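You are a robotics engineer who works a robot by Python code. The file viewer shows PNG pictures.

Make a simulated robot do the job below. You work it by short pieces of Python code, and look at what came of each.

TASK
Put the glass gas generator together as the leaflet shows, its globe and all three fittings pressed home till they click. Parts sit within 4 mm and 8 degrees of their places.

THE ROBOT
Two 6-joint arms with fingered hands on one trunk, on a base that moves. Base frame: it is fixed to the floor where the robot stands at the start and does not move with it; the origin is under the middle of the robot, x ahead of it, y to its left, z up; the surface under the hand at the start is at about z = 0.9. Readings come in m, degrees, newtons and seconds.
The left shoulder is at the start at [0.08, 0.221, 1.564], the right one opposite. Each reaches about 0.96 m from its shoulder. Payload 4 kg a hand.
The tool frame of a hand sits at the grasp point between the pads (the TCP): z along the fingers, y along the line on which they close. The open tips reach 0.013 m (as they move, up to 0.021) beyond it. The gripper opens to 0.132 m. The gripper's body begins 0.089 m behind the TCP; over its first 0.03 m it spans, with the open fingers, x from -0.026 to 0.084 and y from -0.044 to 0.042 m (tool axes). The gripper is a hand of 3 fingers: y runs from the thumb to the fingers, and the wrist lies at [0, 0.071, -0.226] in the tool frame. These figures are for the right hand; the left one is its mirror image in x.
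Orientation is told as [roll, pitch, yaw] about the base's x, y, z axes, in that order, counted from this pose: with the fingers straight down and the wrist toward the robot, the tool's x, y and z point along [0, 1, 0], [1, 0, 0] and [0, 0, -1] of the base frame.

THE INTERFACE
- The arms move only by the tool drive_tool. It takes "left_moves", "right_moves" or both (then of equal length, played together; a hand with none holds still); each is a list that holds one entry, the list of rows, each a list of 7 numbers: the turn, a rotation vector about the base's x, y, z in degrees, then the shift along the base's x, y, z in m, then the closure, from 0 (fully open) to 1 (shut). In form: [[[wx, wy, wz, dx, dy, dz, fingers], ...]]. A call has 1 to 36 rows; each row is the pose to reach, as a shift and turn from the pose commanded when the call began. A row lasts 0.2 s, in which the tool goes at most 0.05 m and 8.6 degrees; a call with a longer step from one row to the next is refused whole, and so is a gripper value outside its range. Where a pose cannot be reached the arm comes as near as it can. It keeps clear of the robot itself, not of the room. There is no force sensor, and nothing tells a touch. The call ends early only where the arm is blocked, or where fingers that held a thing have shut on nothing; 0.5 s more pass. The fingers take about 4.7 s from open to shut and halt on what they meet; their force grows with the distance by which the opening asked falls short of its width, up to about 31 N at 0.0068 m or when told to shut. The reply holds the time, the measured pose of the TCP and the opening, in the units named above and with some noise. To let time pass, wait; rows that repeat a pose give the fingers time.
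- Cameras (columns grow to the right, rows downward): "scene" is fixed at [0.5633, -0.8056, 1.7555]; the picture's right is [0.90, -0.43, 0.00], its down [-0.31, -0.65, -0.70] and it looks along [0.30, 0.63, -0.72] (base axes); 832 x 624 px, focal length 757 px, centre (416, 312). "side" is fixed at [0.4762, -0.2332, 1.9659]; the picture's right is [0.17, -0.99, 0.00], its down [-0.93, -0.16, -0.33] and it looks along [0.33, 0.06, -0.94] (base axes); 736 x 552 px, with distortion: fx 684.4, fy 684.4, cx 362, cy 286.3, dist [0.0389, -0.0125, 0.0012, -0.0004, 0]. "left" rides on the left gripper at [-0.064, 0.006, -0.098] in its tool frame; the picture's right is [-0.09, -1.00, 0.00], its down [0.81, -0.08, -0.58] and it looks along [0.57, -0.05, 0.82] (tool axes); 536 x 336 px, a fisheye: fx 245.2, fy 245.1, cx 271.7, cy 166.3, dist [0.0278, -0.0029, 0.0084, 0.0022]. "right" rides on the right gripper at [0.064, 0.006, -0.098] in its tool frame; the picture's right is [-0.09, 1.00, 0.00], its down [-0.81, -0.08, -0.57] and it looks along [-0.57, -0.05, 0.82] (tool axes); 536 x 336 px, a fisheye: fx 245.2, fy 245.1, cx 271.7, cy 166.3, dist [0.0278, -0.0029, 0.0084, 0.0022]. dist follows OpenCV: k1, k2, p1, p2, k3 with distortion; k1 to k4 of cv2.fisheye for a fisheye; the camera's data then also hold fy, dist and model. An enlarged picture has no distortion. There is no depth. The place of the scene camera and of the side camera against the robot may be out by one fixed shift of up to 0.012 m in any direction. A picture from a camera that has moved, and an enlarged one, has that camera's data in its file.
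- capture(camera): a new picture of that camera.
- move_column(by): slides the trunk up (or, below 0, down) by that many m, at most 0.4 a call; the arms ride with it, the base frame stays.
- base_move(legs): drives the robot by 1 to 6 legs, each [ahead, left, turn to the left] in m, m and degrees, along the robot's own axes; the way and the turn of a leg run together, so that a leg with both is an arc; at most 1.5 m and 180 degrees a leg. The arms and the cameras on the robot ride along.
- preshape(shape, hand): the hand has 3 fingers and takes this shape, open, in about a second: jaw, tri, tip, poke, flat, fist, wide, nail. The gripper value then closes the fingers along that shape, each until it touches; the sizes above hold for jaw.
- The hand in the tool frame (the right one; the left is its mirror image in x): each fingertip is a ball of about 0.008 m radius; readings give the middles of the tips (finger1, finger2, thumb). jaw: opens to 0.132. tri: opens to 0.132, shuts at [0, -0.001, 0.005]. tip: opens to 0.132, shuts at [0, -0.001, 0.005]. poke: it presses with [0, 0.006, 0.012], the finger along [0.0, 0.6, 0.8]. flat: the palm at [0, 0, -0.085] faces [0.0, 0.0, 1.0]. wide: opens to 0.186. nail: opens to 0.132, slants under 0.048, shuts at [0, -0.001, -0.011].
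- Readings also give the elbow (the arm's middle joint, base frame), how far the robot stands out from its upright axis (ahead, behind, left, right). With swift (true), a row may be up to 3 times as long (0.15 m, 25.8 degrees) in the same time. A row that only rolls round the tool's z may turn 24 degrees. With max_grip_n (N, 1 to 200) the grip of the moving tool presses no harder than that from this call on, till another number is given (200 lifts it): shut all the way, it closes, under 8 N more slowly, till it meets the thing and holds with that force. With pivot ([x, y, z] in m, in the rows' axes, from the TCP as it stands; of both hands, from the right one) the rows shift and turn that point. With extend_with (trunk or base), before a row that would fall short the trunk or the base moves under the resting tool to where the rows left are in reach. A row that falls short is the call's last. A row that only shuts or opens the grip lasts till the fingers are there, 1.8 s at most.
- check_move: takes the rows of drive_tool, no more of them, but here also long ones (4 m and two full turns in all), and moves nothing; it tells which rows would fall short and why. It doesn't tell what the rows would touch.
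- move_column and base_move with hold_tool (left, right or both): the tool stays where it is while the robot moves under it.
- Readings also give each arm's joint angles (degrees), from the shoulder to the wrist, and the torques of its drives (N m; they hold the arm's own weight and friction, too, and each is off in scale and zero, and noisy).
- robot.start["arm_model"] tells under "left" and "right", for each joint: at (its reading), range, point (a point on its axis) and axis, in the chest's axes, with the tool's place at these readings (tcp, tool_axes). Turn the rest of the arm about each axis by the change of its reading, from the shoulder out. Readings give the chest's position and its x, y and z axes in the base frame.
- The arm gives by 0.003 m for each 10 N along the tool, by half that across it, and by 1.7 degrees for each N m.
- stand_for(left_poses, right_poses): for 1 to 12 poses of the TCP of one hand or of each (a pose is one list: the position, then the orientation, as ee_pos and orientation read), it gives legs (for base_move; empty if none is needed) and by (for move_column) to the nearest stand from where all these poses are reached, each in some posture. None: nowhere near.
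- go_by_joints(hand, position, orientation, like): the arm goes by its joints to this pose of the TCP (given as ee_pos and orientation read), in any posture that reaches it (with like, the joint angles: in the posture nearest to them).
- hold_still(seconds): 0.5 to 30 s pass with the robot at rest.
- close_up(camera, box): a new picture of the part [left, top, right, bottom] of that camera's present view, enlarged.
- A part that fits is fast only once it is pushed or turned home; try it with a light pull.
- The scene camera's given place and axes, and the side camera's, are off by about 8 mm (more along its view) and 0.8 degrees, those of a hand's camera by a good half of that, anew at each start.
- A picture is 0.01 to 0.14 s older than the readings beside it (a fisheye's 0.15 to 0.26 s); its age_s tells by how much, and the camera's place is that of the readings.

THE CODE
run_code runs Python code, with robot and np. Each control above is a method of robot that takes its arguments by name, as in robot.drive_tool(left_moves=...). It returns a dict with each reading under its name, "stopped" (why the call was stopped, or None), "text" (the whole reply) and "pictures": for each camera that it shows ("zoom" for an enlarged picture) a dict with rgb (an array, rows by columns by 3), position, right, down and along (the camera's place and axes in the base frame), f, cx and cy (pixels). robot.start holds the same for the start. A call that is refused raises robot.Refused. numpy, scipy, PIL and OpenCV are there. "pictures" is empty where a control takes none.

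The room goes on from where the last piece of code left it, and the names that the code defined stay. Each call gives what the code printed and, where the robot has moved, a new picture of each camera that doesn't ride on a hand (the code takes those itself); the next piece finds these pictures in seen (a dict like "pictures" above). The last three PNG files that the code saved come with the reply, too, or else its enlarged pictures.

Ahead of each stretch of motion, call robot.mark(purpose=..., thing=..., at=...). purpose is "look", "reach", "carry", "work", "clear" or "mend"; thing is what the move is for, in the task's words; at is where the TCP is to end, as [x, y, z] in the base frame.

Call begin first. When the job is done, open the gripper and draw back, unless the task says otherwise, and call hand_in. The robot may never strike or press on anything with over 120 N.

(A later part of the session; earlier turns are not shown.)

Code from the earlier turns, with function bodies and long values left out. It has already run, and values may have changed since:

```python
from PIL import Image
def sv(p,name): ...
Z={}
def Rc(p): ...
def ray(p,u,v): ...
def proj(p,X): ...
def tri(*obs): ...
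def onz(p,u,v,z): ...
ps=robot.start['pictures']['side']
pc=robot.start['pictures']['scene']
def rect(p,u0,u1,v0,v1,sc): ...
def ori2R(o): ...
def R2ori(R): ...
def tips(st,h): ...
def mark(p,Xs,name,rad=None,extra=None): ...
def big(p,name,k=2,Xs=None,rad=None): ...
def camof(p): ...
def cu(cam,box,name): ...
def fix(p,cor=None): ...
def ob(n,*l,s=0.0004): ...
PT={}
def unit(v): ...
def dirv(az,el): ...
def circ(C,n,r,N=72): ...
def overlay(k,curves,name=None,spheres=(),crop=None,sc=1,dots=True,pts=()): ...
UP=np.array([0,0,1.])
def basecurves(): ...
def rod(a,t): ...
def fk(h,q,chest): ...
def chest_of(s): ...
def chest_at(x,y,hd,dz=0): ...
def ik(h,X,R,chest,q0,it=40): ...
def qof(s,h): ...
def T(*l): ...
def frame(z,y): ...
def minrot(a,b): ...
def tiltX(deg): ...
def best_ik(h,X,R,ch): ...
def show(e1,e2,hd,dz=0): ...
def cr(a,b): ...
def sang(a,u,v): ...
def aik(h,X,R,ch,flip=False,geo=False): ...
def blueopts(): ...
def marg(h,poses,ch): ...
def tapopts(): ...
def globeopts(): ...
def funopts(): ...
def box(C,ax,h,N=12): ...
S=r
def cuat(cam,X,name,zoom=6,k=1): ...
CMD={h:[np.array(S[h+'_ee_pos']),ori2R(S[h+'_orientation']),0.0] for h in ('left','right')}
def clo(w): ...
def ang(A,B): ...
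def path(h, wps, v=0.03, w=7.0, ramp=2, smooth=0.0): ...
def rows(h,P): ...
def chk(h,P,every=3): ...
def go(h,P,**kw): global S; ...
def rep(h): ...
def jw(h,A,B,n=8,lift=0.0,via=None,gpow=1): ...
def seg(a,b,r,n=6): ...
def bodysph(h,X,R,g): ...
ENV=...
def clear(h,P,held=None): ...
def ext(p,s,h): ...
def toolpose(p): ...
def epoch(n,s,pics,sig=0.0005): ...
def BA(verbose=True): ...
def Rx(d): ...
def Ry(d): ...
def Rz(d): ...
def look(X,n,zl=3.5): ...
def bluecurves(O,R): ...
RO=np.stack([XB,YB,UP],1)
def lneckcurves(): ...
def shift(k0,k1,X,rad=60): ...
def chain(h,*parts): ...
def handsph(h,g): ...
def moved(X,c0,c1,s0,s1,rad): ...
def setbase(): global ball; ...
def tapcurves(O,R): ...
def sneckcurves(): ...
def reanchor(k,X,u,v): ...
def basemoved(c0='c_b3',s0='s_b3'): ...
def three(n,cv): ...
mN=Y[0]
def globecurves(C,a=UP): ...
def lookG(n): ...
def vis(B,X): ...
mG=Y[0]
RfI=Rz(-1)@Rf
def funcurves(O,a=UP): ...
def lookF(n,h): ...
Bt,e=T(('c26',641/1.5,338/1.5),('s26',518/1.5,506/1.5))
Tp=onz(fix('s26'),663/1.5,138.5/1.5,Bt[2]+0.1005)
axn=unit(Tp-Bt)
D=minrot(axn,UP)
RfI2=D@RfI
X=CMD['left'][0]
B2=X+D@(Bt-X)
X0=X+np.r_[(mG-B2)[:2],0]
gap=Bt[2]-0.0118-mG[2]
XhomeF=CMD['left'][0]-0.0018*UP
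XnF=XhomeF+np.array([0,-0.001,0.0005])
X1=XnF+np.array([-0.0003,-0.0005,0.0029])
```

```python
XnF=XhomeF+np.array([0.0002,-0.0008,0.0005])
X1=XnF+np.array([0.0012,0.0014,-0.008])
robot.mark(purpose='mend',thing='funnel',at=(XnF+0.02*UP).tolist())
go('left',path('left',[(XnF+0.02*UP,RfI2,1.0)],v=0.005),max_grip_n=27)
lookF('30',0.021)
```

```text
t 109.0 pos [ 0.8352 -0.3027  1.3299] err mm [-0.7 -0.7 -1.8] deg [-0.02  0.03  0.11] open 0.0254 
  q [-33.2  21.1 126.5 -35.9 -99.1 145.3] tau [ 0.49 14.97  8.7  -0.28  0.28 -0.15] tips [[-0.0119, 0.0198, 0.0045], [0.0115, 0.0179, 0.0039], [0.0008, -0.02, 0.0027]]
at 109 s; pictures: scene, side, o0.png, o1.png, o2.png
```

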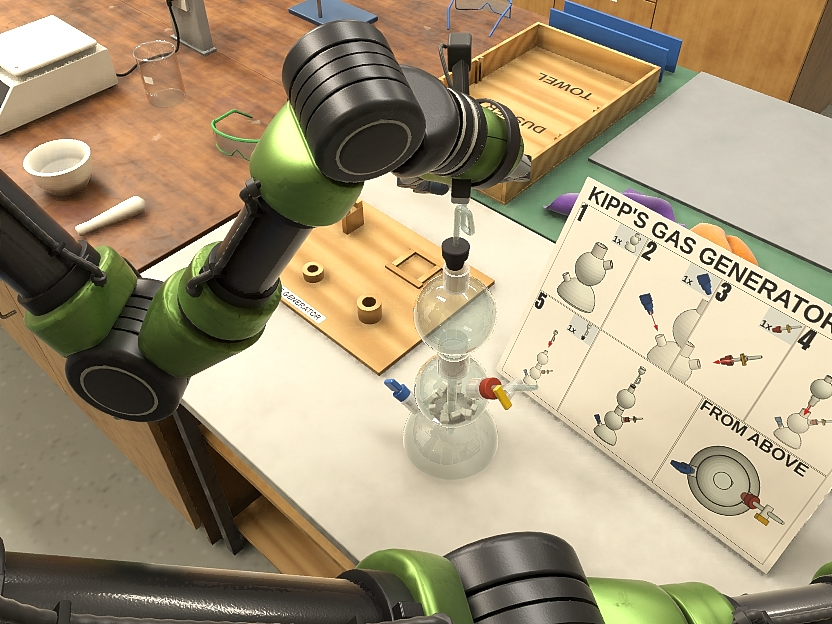

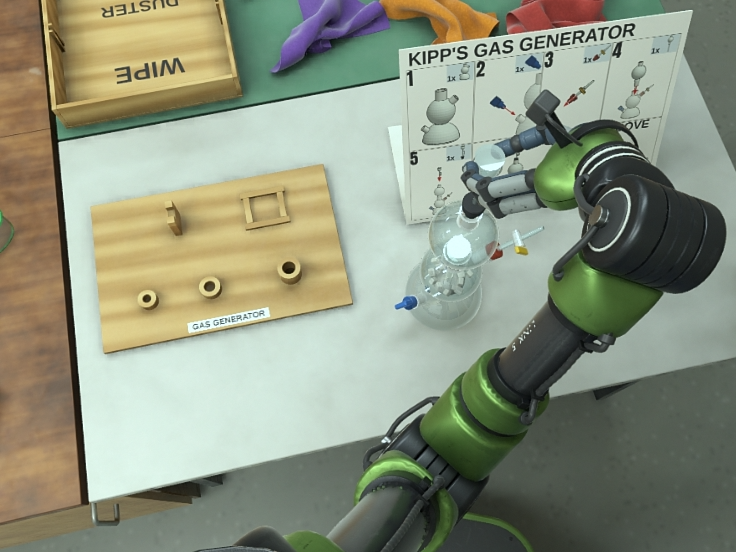

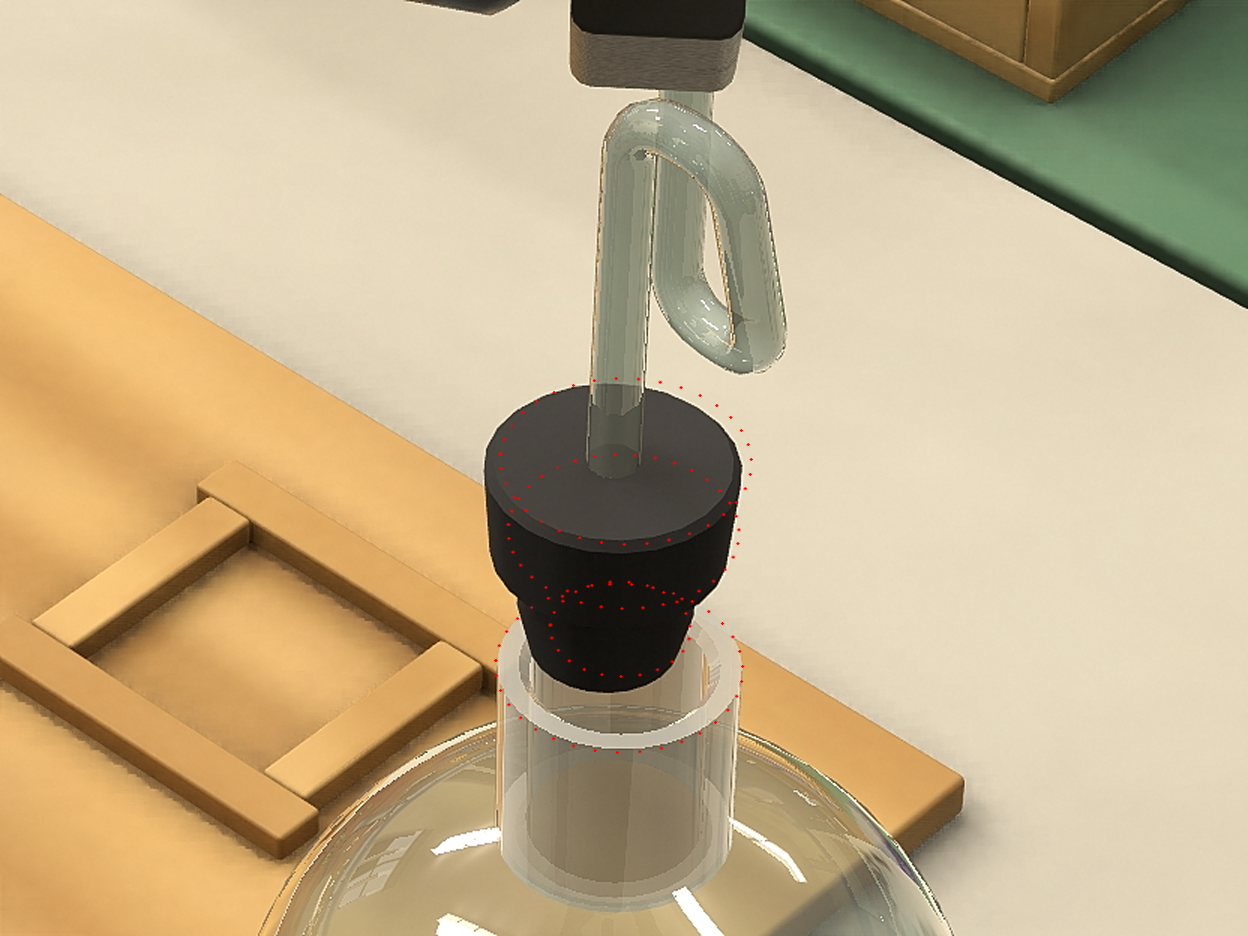

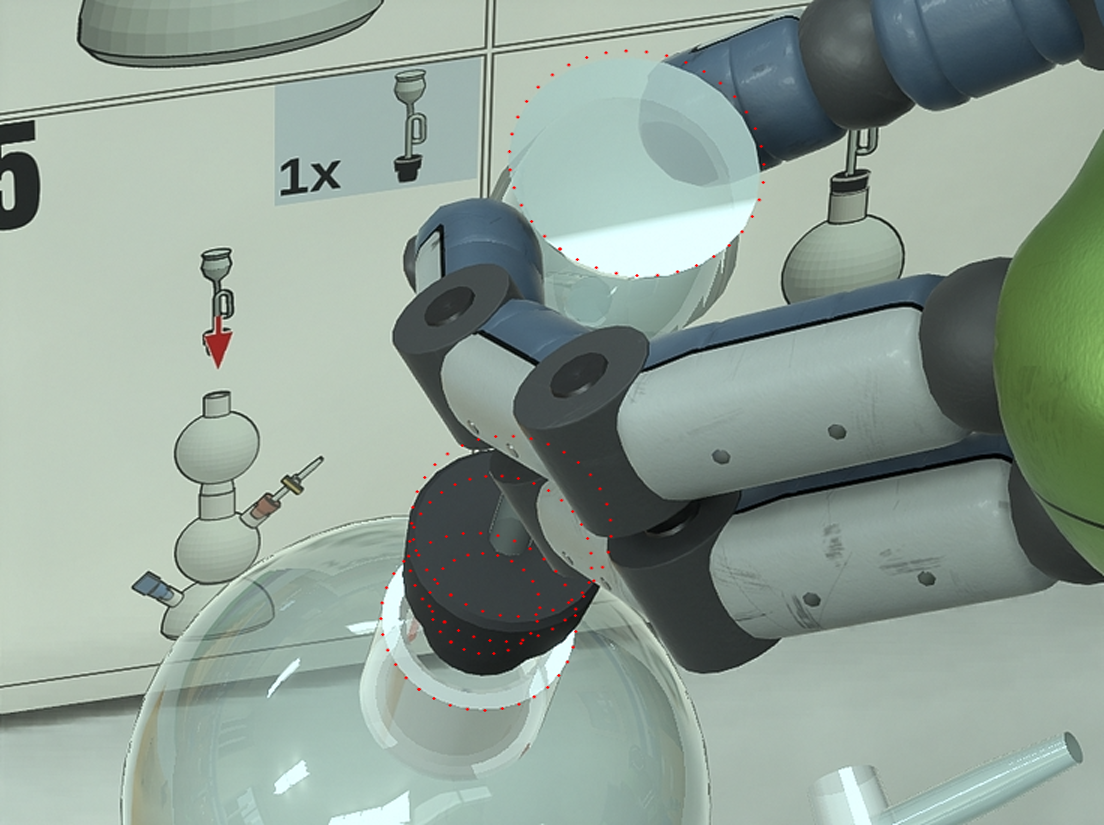

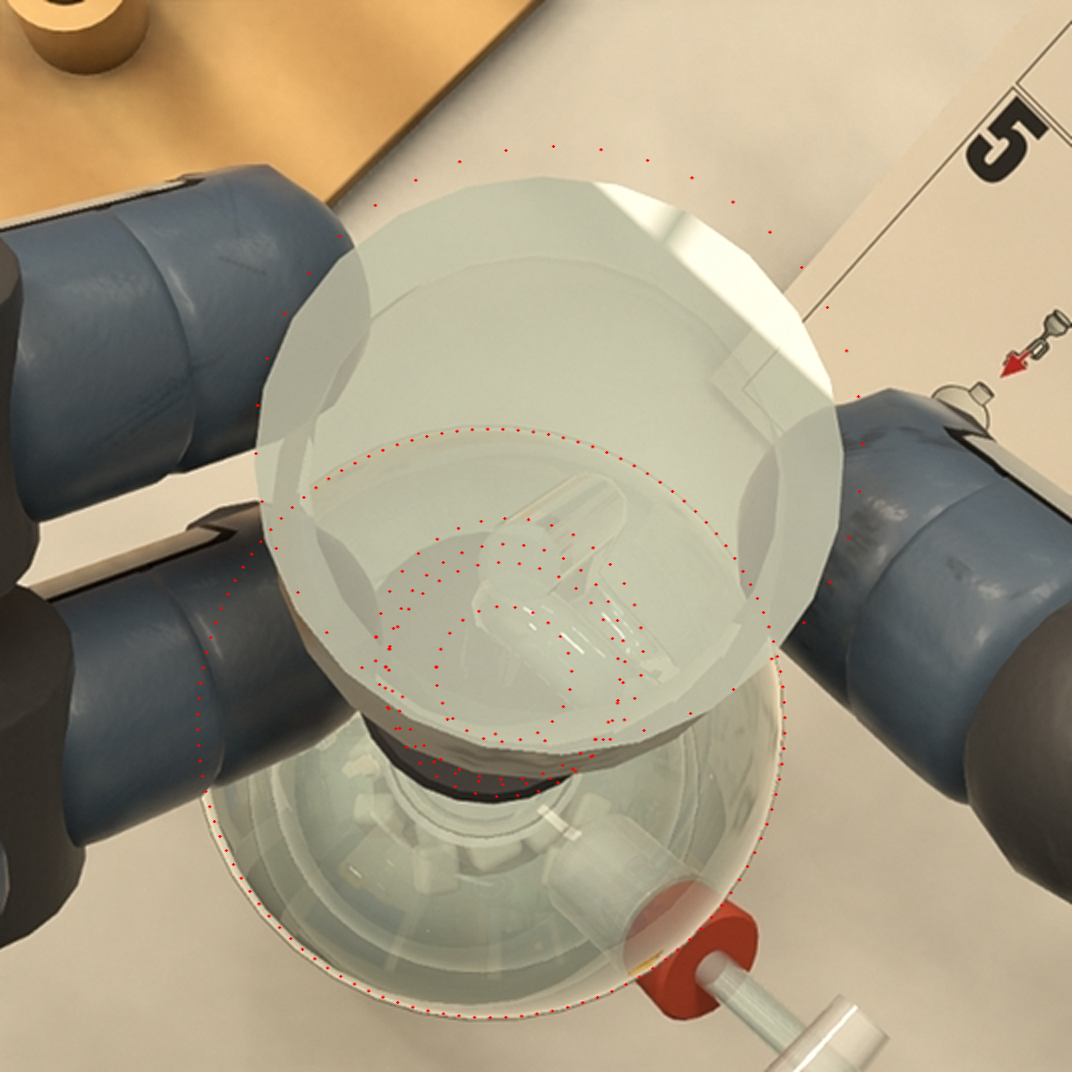

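```python
Bt,e=T(('c30',615/1.5,460/1.5),('s30',511/1.5,536/1.5));print((Bt-mG)*1000,e)
Tp=onz(fix('s30'),634/1.5,166/1.5,Bt[2]+0.1005);print((Tp-mG)*1000)
axn=unit(Tp-Bt);D=minrot(axn,UP);RfI3=D@RfI2
X=CMD['left'][0];B2=X+D@(Bt-X)
X0=X+np.r_[(mG-B2)[:2],0];print(X0-X,ang(RfI3,RfI2))
assert np.linalg.norm(X0-X)<0.004
XnF=np.r_[X0[:2],XnF[2]]
robot.mark(purpose='mend',thing='funnel',at=XnF.tolist())
go('left',path('left',[(X0-0.003*UP,RfI3,1.0),(XnF+0.002*UP,RfI3,1.0)],v=0.004))
X1=XnF+np.array([0.0008,0.0012,-0.0085])
robot.mark(purpose='work',thing='funnel',at=X1.tolist())
go('left',path('left',[(XnF,RfI3,1.0),(X1,RfI3,1.0)],v=0.002))
basemoved('c_b4','s_b4');lookF('31',0.001)
print('bung',shift('c28','c31',mG+0.018*UP,45),'globe neck',shift('c28','c31',mG-0.03*UP,50),'top',shift('s28','s31',mG+0.113*UP,85))
Image.fromarray(np.hstack([Z['c28']['rgb'][:,266:566],Z['c31']['rgb'][:,266:566]])).resize((900,936),Image.BICUBIC).save('o2.png')
```

```text
[-1.6543 -0.2032 32.0356] [0.0003, 0.0003]
[ -0.3432   0.1241 132.5356]
[ 0.0005 -0.0001  0.    ] 0.7703190347993155
t 110.6 pos [ 0.8359 -0.3019  1.313 ] err mm [-0.6  0.2 -0.7] deg [0.11 0.14 0.2 ] open 0.0254 
  q [-33.3  18.6 125.9 -36.1 -96.1 147.1] tau [ 0.42 13.8   9.12 -0.34  0.34 -0.05] tips [[-0.0119, 0.0198, 0.0045], [0.0115, 0.0179, 0.0039], [0.0008, -0.02, 0.0027]]
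t 112.3 pos [ 0.835  -0.3025  1.3121] err mm [-2.3 -1.6  8.9] deg [ 0.09 -0.31  0.  ] open 0.026 
  q [-33.2  18.2 125.4 -36.1 -94.9 147.5] tau [ 0.36  5.94  0.16  1.08 -1.13  0.94] tips [[-0.0119, 0.0198, 0.0045], [0.0115, 0.0179, 0.0039], [0.0008, -0.02, 0.0027]]
base shift mm: scene (array([-0.3 ,  0.13]), 0.78) side (array([-0.12,  0.47]), 0.77) neck(side) (array([-0.18,  0.57]), 0.53)
bung (array([0.2 , 0.01]), 0.98) globe neck (array([ 0.09, -0.02]), 0.95) top (array([ 0.32, -0.43]), 0.85)
at 112 s; pictures: scene, side, o0.png, o1.png, o2.png
```

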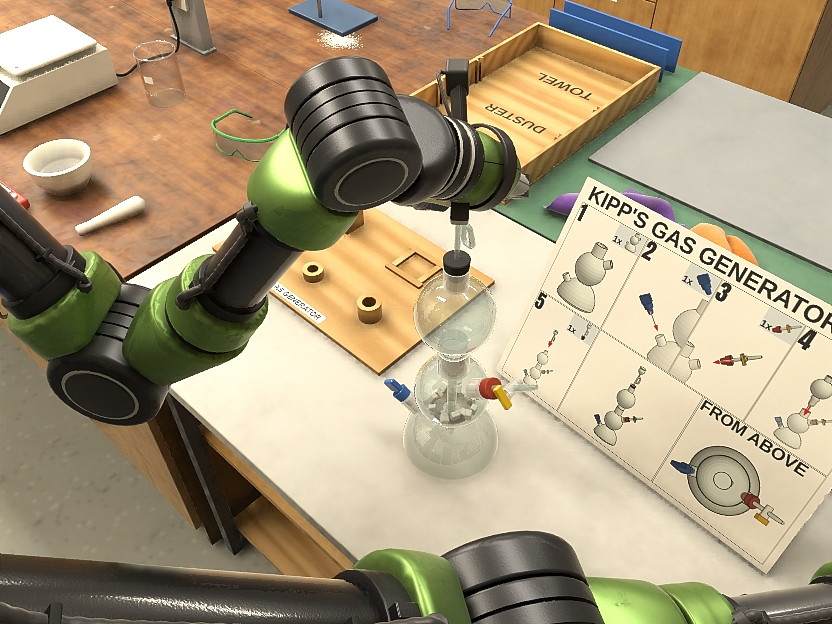

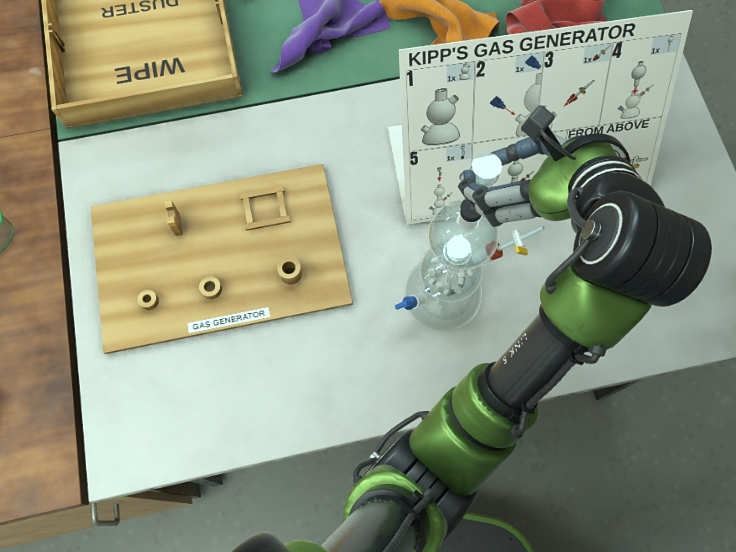

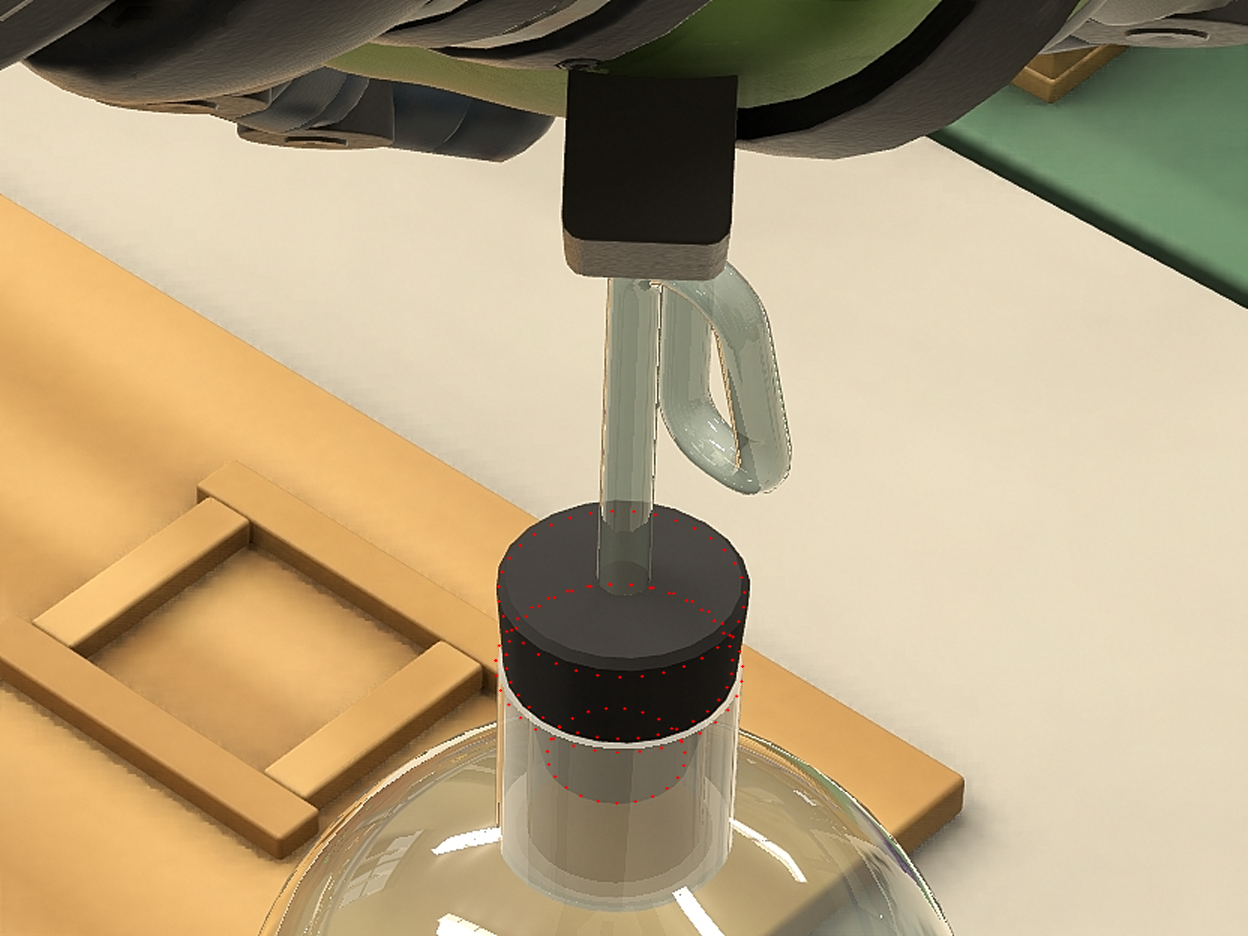

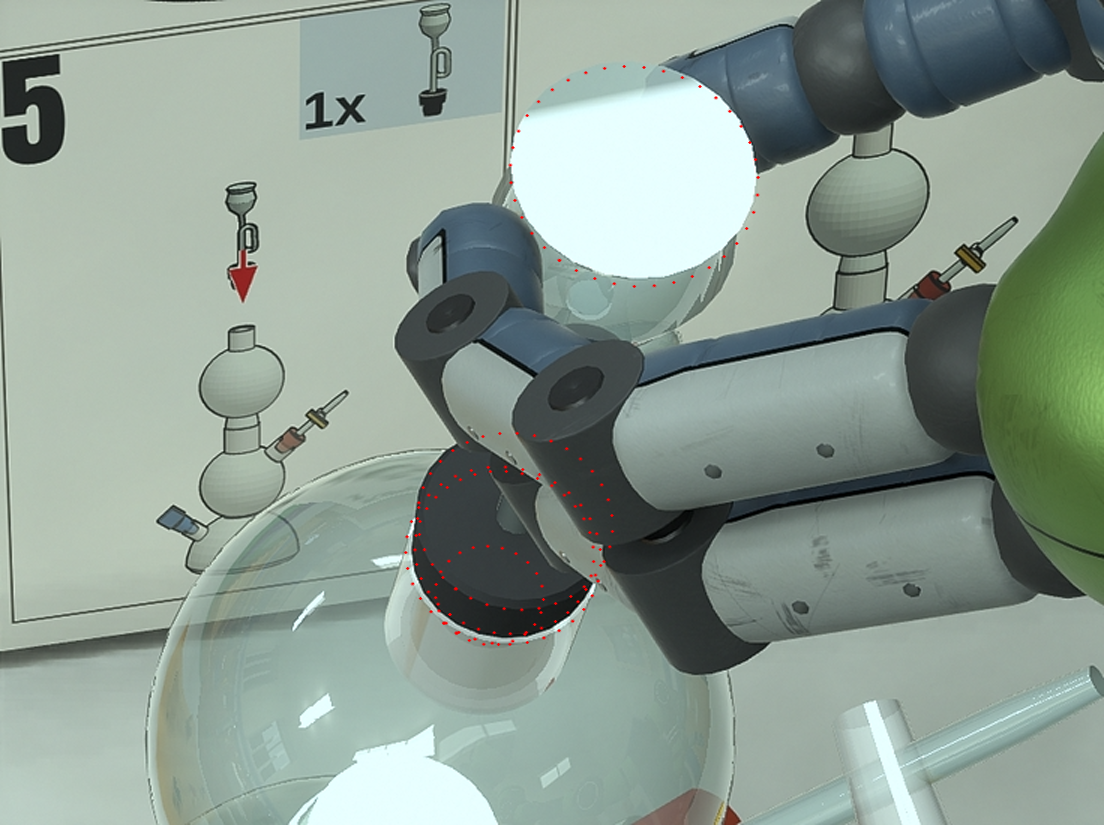

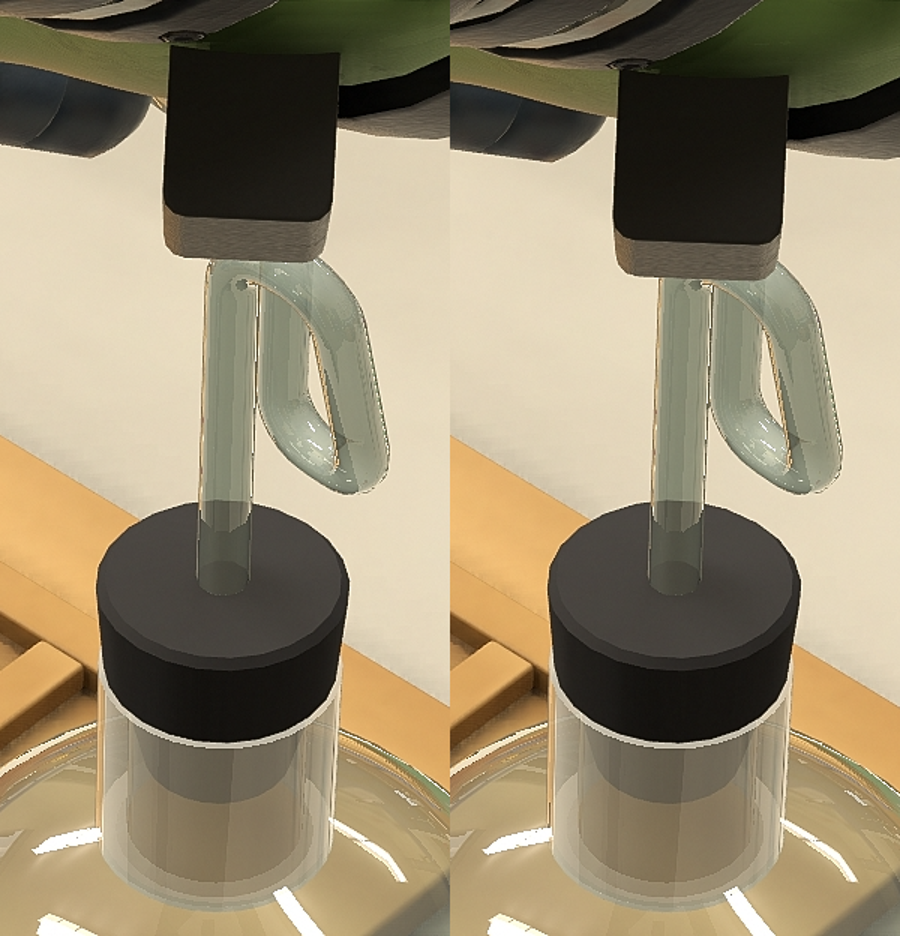

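```python
X1=XnF+np.array([-0.0002,-0.0001,0.0013])
robot.mark(purpose='work',thing='funnel',at=X1.tolist())
go('left',path('left',[(XnF,RfI3,1.0),(X1,RfI3,1.0)],v=0.0016,ramp=3))
basemoved('c_b4','s_b4');lookF('32',0.001)
print('bung',shift('c31','c32',mG+0.018*UP,45),'globe neck',shift('c31','c32',mG-0.03*UP,50),'top',shift('s31','s32',mG+0.113*UP,85))
Image.fromarray(np.hstack([Z['c31']['rgb'][:,266:566],Z['c32']['rgb'][:,266:566]])).resize((900,936),Image.BICUBIC).save('o2.png')
```

```text
t 114.5 pos [ 0.8362 -0.3022  1.3132] err mm [-0.1 -0.   0.2] deg [0.06 0.05 0.1 ] open 0.025 
  q [-33.3  18.5 125.7 -36.1 -95.9 147.3] tau [ 0.84 16.49 10.61 -0.61  0.49 -0.44] tips [[-0.0119, 0.0198, 0.0045], [0.0119, 0.0175, 0.0049], [0.0008, -0.02, 0.0027]]
base shift mm: scene (array([-0.36,  0.08]), 0.78) side (array([-0.17,  0.45]), 0.77) neck(side) (array([-0.26,  0.54]), 0.53)
bung (array([-0.13, -0.14]), 0.98) globe neck (array([-0.1 , -0.16]), 0.95) top (array([-0.16,  0.06]), 0.86)
at 114 s; pictures: scene, side, o0.png, o1.png, o2.png
```

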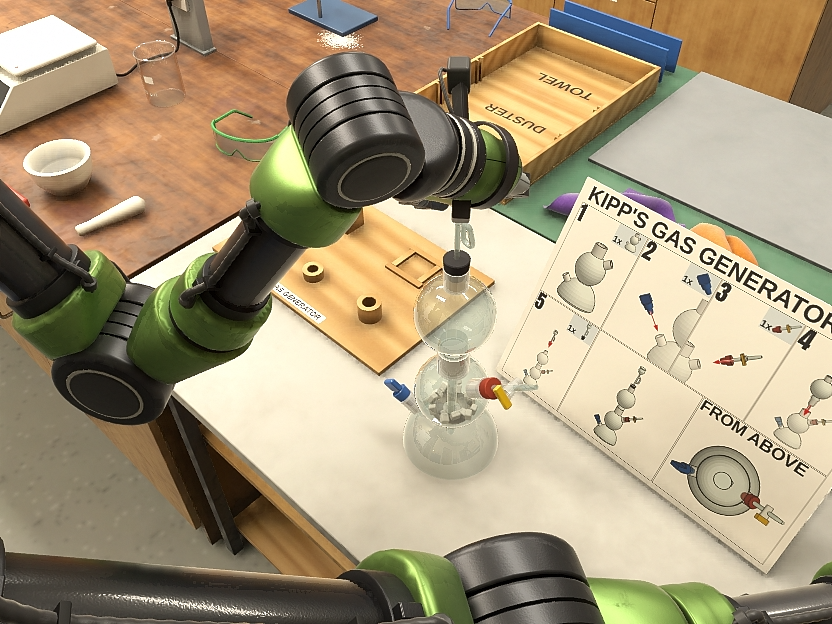

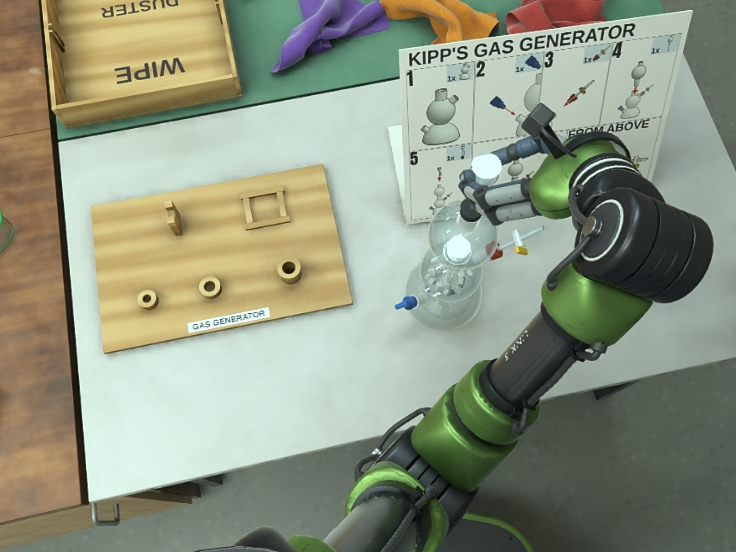

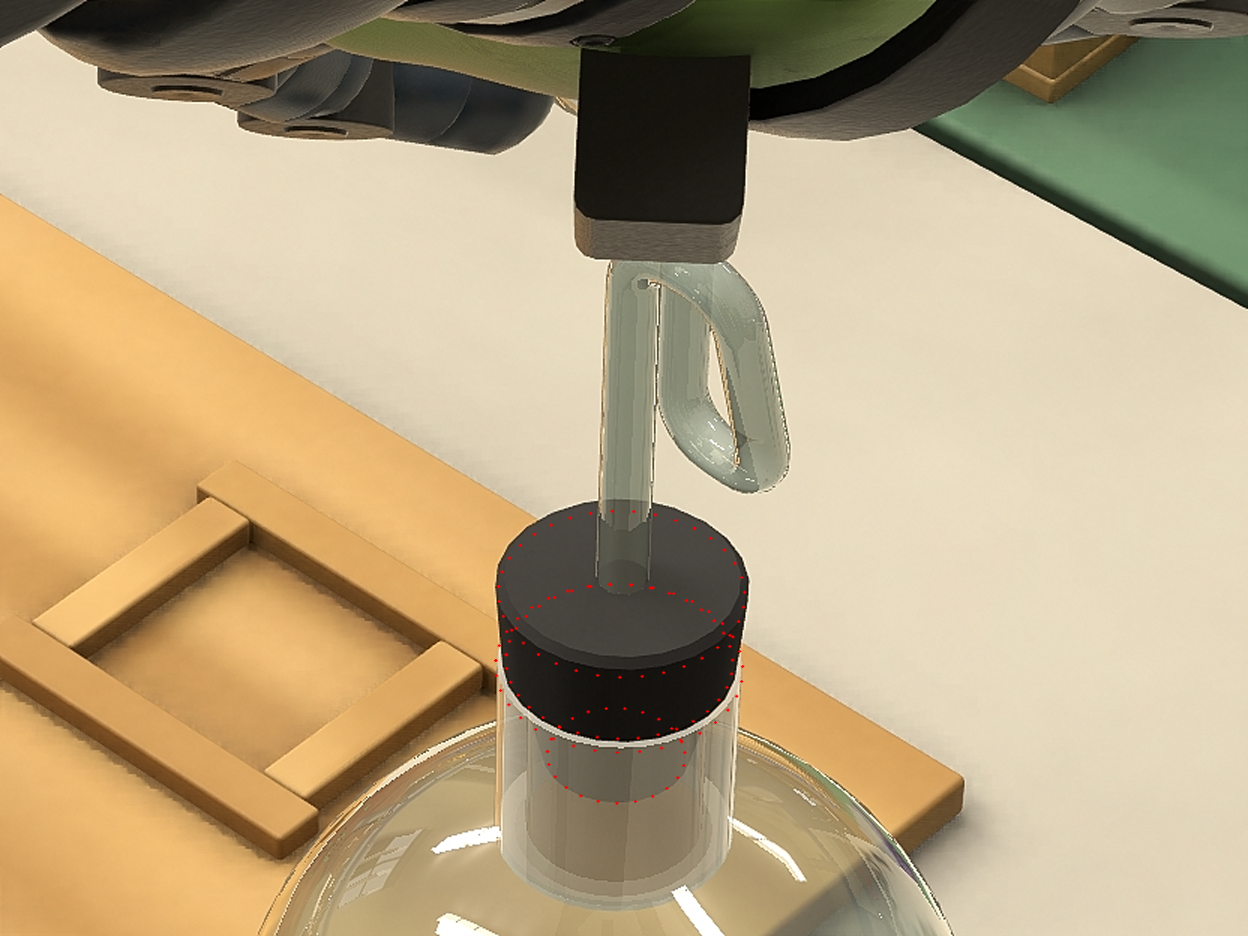

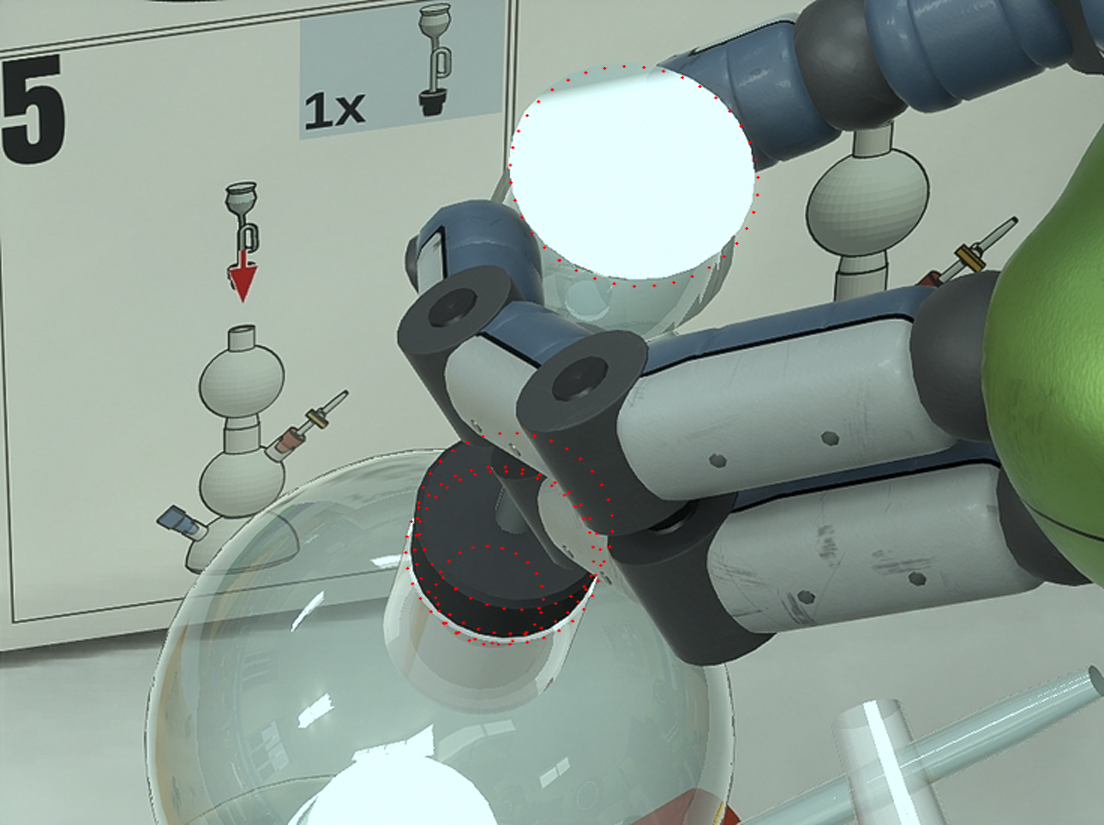

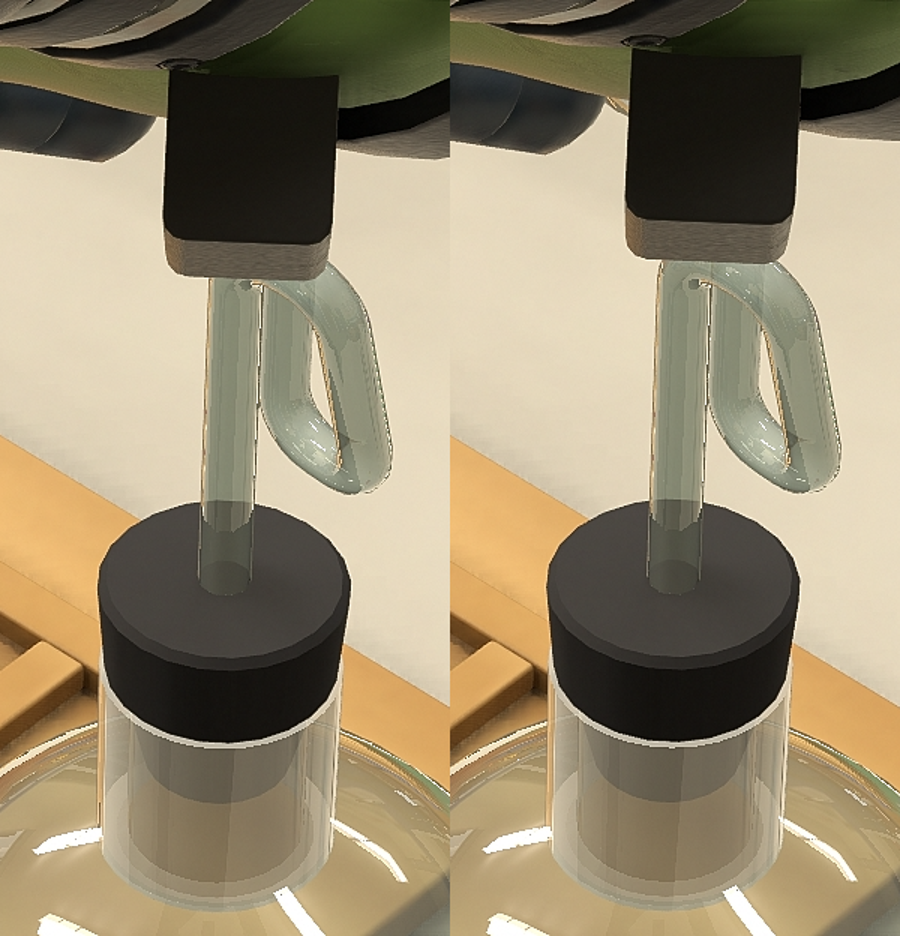

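```python
Xr=XnF+np.array([-0.0001,0,-0.0004])
wF=clo(0.062)
Pa=[(Xr,RfI3,1.0),(Xr,RfI3,wF)]
b1=(Xr-0.045*RfI3[:,2],RfI3,wF)
b2=(b1[0]+0.09*dirv(255,0)+0.01*UP,RfI3,clo(0.09))
ENV['funnel']=seg(mG+0.01*UP,mG+0.098*UP,0.019,10)
Pb=chain('left',lambda c:Pa,lambda c:path('left',[b1,b2],v=0.016))
clear('left',Pb[1:]);clear('left',Pb[-1:]);tx=robot.check_move(left_moves=[rows('left',Pb)])['text'];print(tx)
if 'every row' in tx:
    robot.mark(purpose='clear',thing='funnel',at=b2[0].tolist())
    go('left',Pb[:2]);assert S['left_opening']>0.055
    go('left',Pb[2:])
    cuat('scene',mG+0.03*UP,'c33');print('bung',shift('c31','c33',mG+0.018*UP,45),'globe neck',shift('c31','c33',mG-0.03*UP,50));basemoved('c_b4','s_b4')
    cuat('scene',mG+0.045*UP,'cF1',4.5);cuat('scene',mN-0.02*UP,'cF2',3.6);cuat('side',mN+0.06*UP,'sF',2.9)
```

```text
{'base': (0.205, 0), 'leaflet': (0.274, 0), 'blue': (0.286, 0), 'tap': (0.199, 0), 'globe': (0.075, 0), 'funnel': (0.01, 1), 'arm': (0.072, 11), 'table': (0.241, 0)}
{'base': (0.269, 0), 'leaflet': (0.349, 0), 'blue': (0.316, 0), 'tap': (0.227, 0), 'globe': (0.161, 0), 'funnel': (0.092, 0), 'arm': (0.072, 0), 'table': (0.273, 0)}
every row is in reach
left fingertips at the last pose, as now bent (base frame): [[0.785, -0.396, 1.359], [0.779, -0.412, 1.342], [0.815, -0.425, 1.351]]
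t 115.9 pos [ 0.8358 -0.3019  1.3127] err mm [-0.6  0.2  1.4] deg [0.11 0.14 0.  ] open 0.0608 
  q [-33.3  18.4 125.7 -36.1 -95.8 147.3] tau [ 0.8  13.88  7.88 -0.32  0.29  0.01] tips [[-0.0114, 0.0394, 0.0049], [0.0124, 0.0378, 0.0048], [0.0002, -0.04, 0.0045]]
t 118.6 pos [ 0.7965 -0.418   1.3523] err mm [-1.3 -1.5 -1.1] deg [0.29 0.04 0.1 ] open 0.0907 
  q [ -49.    28.6  117.7  -48.2 -103.4  152.5] tau [-0.33 17.85  8.01 -0.42  0.16  0.05] tips [[-0.0118, 0.0523, 0.0049], [0.0122, 0.0531, 0.0046], [0.0, -0.0537, 0.0034]]
bung (array([ 8.07, -7.99]), 0.16) globe neck (array([-0.35, -0.09]), 0.88)
base shift mm: scene (array([-0.69,  0.01]), 0.8) side (array([-0.45,  0.69]), 0.77) neck(side) (array([-0.43,  0.74]), 0.53)
at 119 s; pictures: scene, side, cF1.png, cF2.png, sF.png
```

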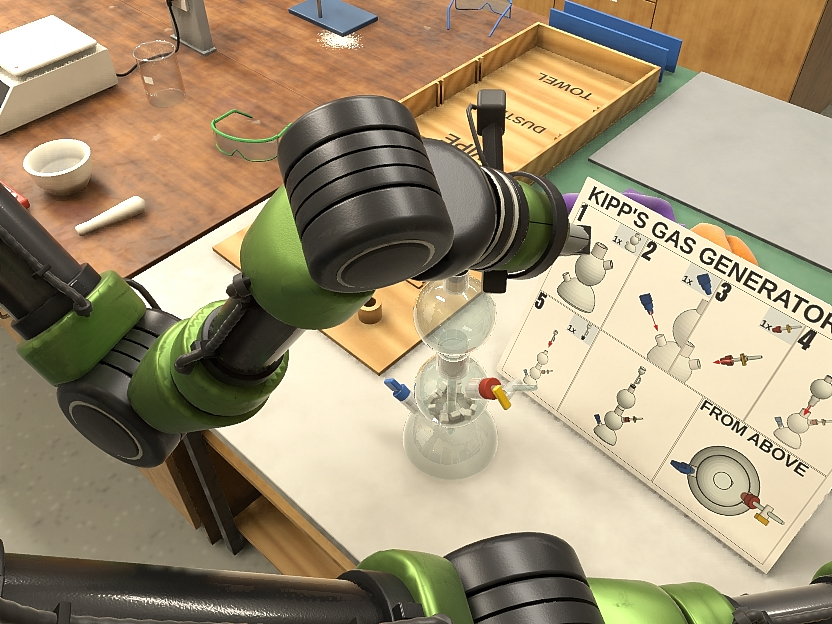

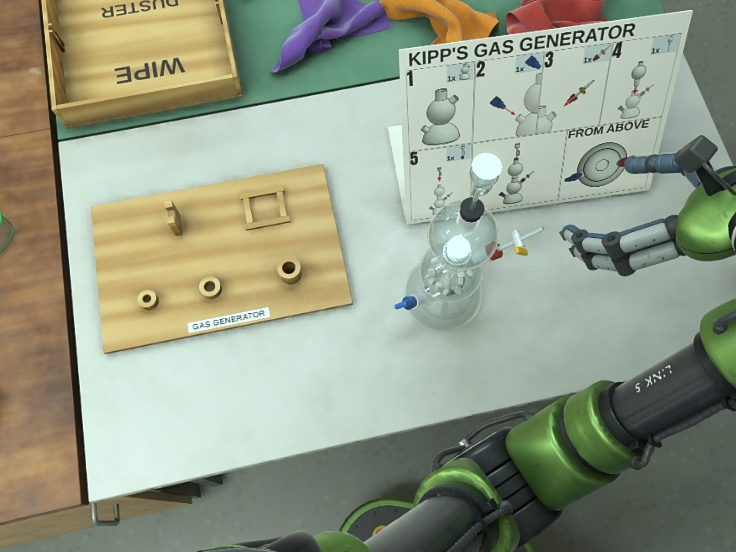

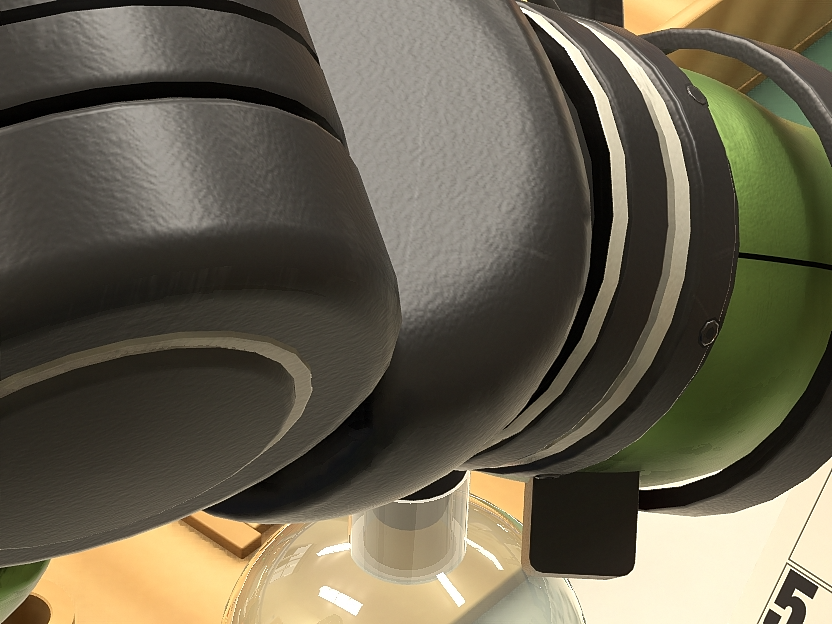

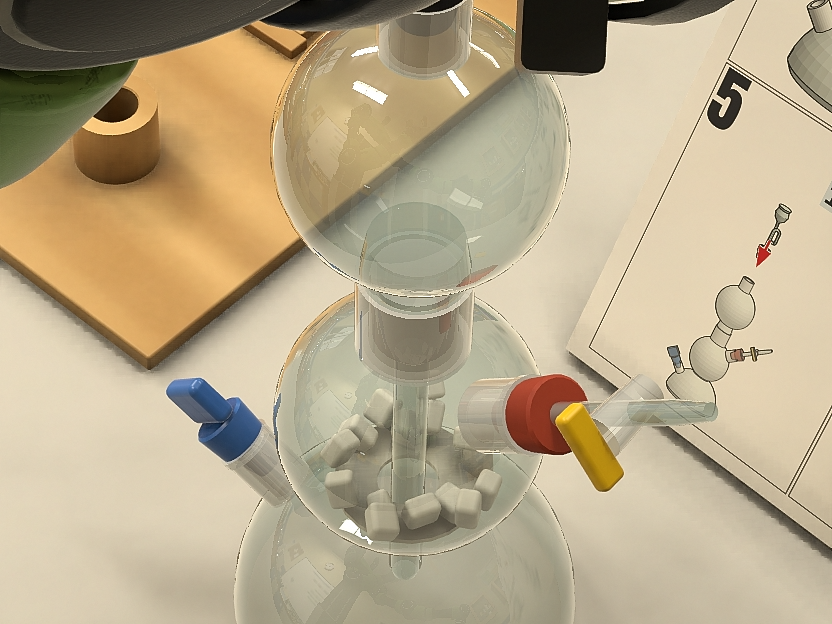

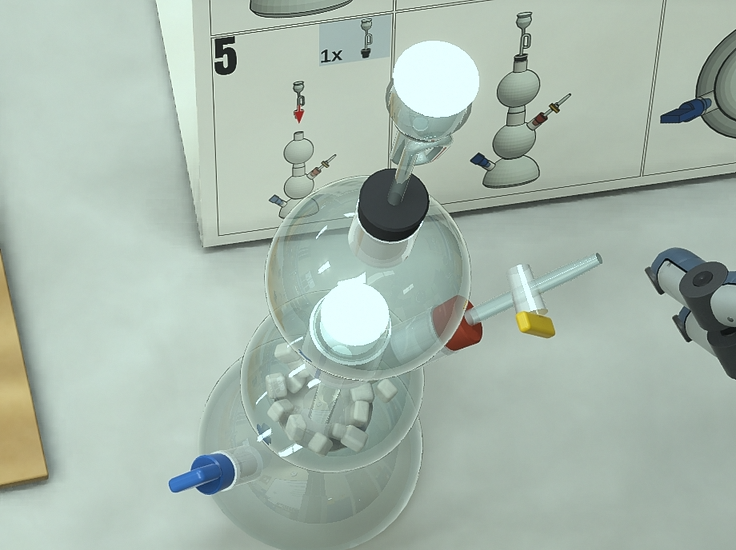

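```python
cuat('side',mG+0.046*UP,'s33',5.5)
Lr=np.array(ps['right']);Ld=unit(np.array(ps['down'])*[1,1,0])
print('funnel top rim',shift('s32','s33',mG+0.113*UP-0.008*Lr-0.008*Ld,35),shift('s32','s33',mG+0.113*UP+0.006*Lr+0.01*Ld,30))
print('bung',shift('s32','s33',mG+0.012*UP-0.008*Lr+0.006*Ld,25),'neck foot',shift('s32','s33',mG-0.026*UP+0.01*Ld,35),'ball rim',shift('s32','s33',mG-0.069*UP-0.033*Lr-0.033*Ld,45))
Cr=np.array(pc['right']);Cd=unit(np.array(pc['down'])*[1,1,0])
print('scene shank',shift('c32','c33',mG-0.014*UP+0.008*Cd,22),'neck foot',shift('c32','c33',mG-0.03*UP+0.008*Cd,40))
mN2=mN+np.array([-0.0008,0.0003,0])
for n,l in [('nozzle tip',[('cF2',712,412),('sF',600,259)]),('bung top',[('cF2',557,413),('sF',472,317)]),('yellow',[('cF2',589,447),('sF',535,324)]),('blue top',[('cF2',186,386),('sF',180,483)])]:
    X,e=T(*l);PT[n]=X;print(n,X-mN2,e)
a=unit(PT['nozzle tip']-PT['bung top']);print('tap axis az/el',np.degrees(np.arctan2(a[1],a[0])),np.degrees(np.arcsin(a[2])))
v=PT['yellow']-PT['bung top'];v-=a*(v@a);print('handle off level',np.degrees(np.arcsin(v[2]/np.linalg.norm(v)/np.cos(np.radians(42)))))
azT=np.degrees(np.arctan2(*(PT['nozzle tip']-mN2)[[1,0]]));print(azT)
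RO2=Rz(azT+68.5)@RO;aB2=dirv(azT+200,42);mB2=np.r_[mN2[:2],PT['lneck'][2]]+0.0636*dirv(azT+200,0)
cv=bluecurves(mB2,minrot(UP,aB2)@RO2)
cuat('side',mB2,'sB');cuat('left',mG+0.02*UP,'lF',3,2)
Image.fromarray(np.hstack([Z['s32']['rgb'][:,200:560],Z['s33']['rgb'][:,200:560]])).resize((1296,990),Image.BICUBIC).save('o0.png')
overlay('sB',cv,'o1',crop=[218,175,468,375],sc=3);
```

```text
funnel top rim (array([ 2.56, -2.3 ]), 0.61) (array([0.06, 0.75]), 0.97)
bung (array([0.26, 0.8 ]), 0.42) neck foot (array([-0.31,  0.42]), 0.75) ball rim (array([0.02, 0.01]), 0.98)
scene shank (array([-0.32,  0.04]), 0.97) neck foot (array([-0.19,  0.06]), 0.81)
nozzle tip [ 0.0408 -0.1085  0.0284] [0.0004, 0.0004]
bung top [ 0.0207 -0.0589 -0.0168] [0.0007, 0.0007]
yellow [ 0.0147 -0.0863  0.001 ] [0.0002, 0.0002]
blue top [-0.0557  0.0688 -0.1061] [0.001, 0.001]
tap axis az/el -67.92824286642305 40.1658124291933
handle off level -5.0263257242617
-69.39343216254674
at 119 s; pictures: lF.png, o0.png, o1.png
```

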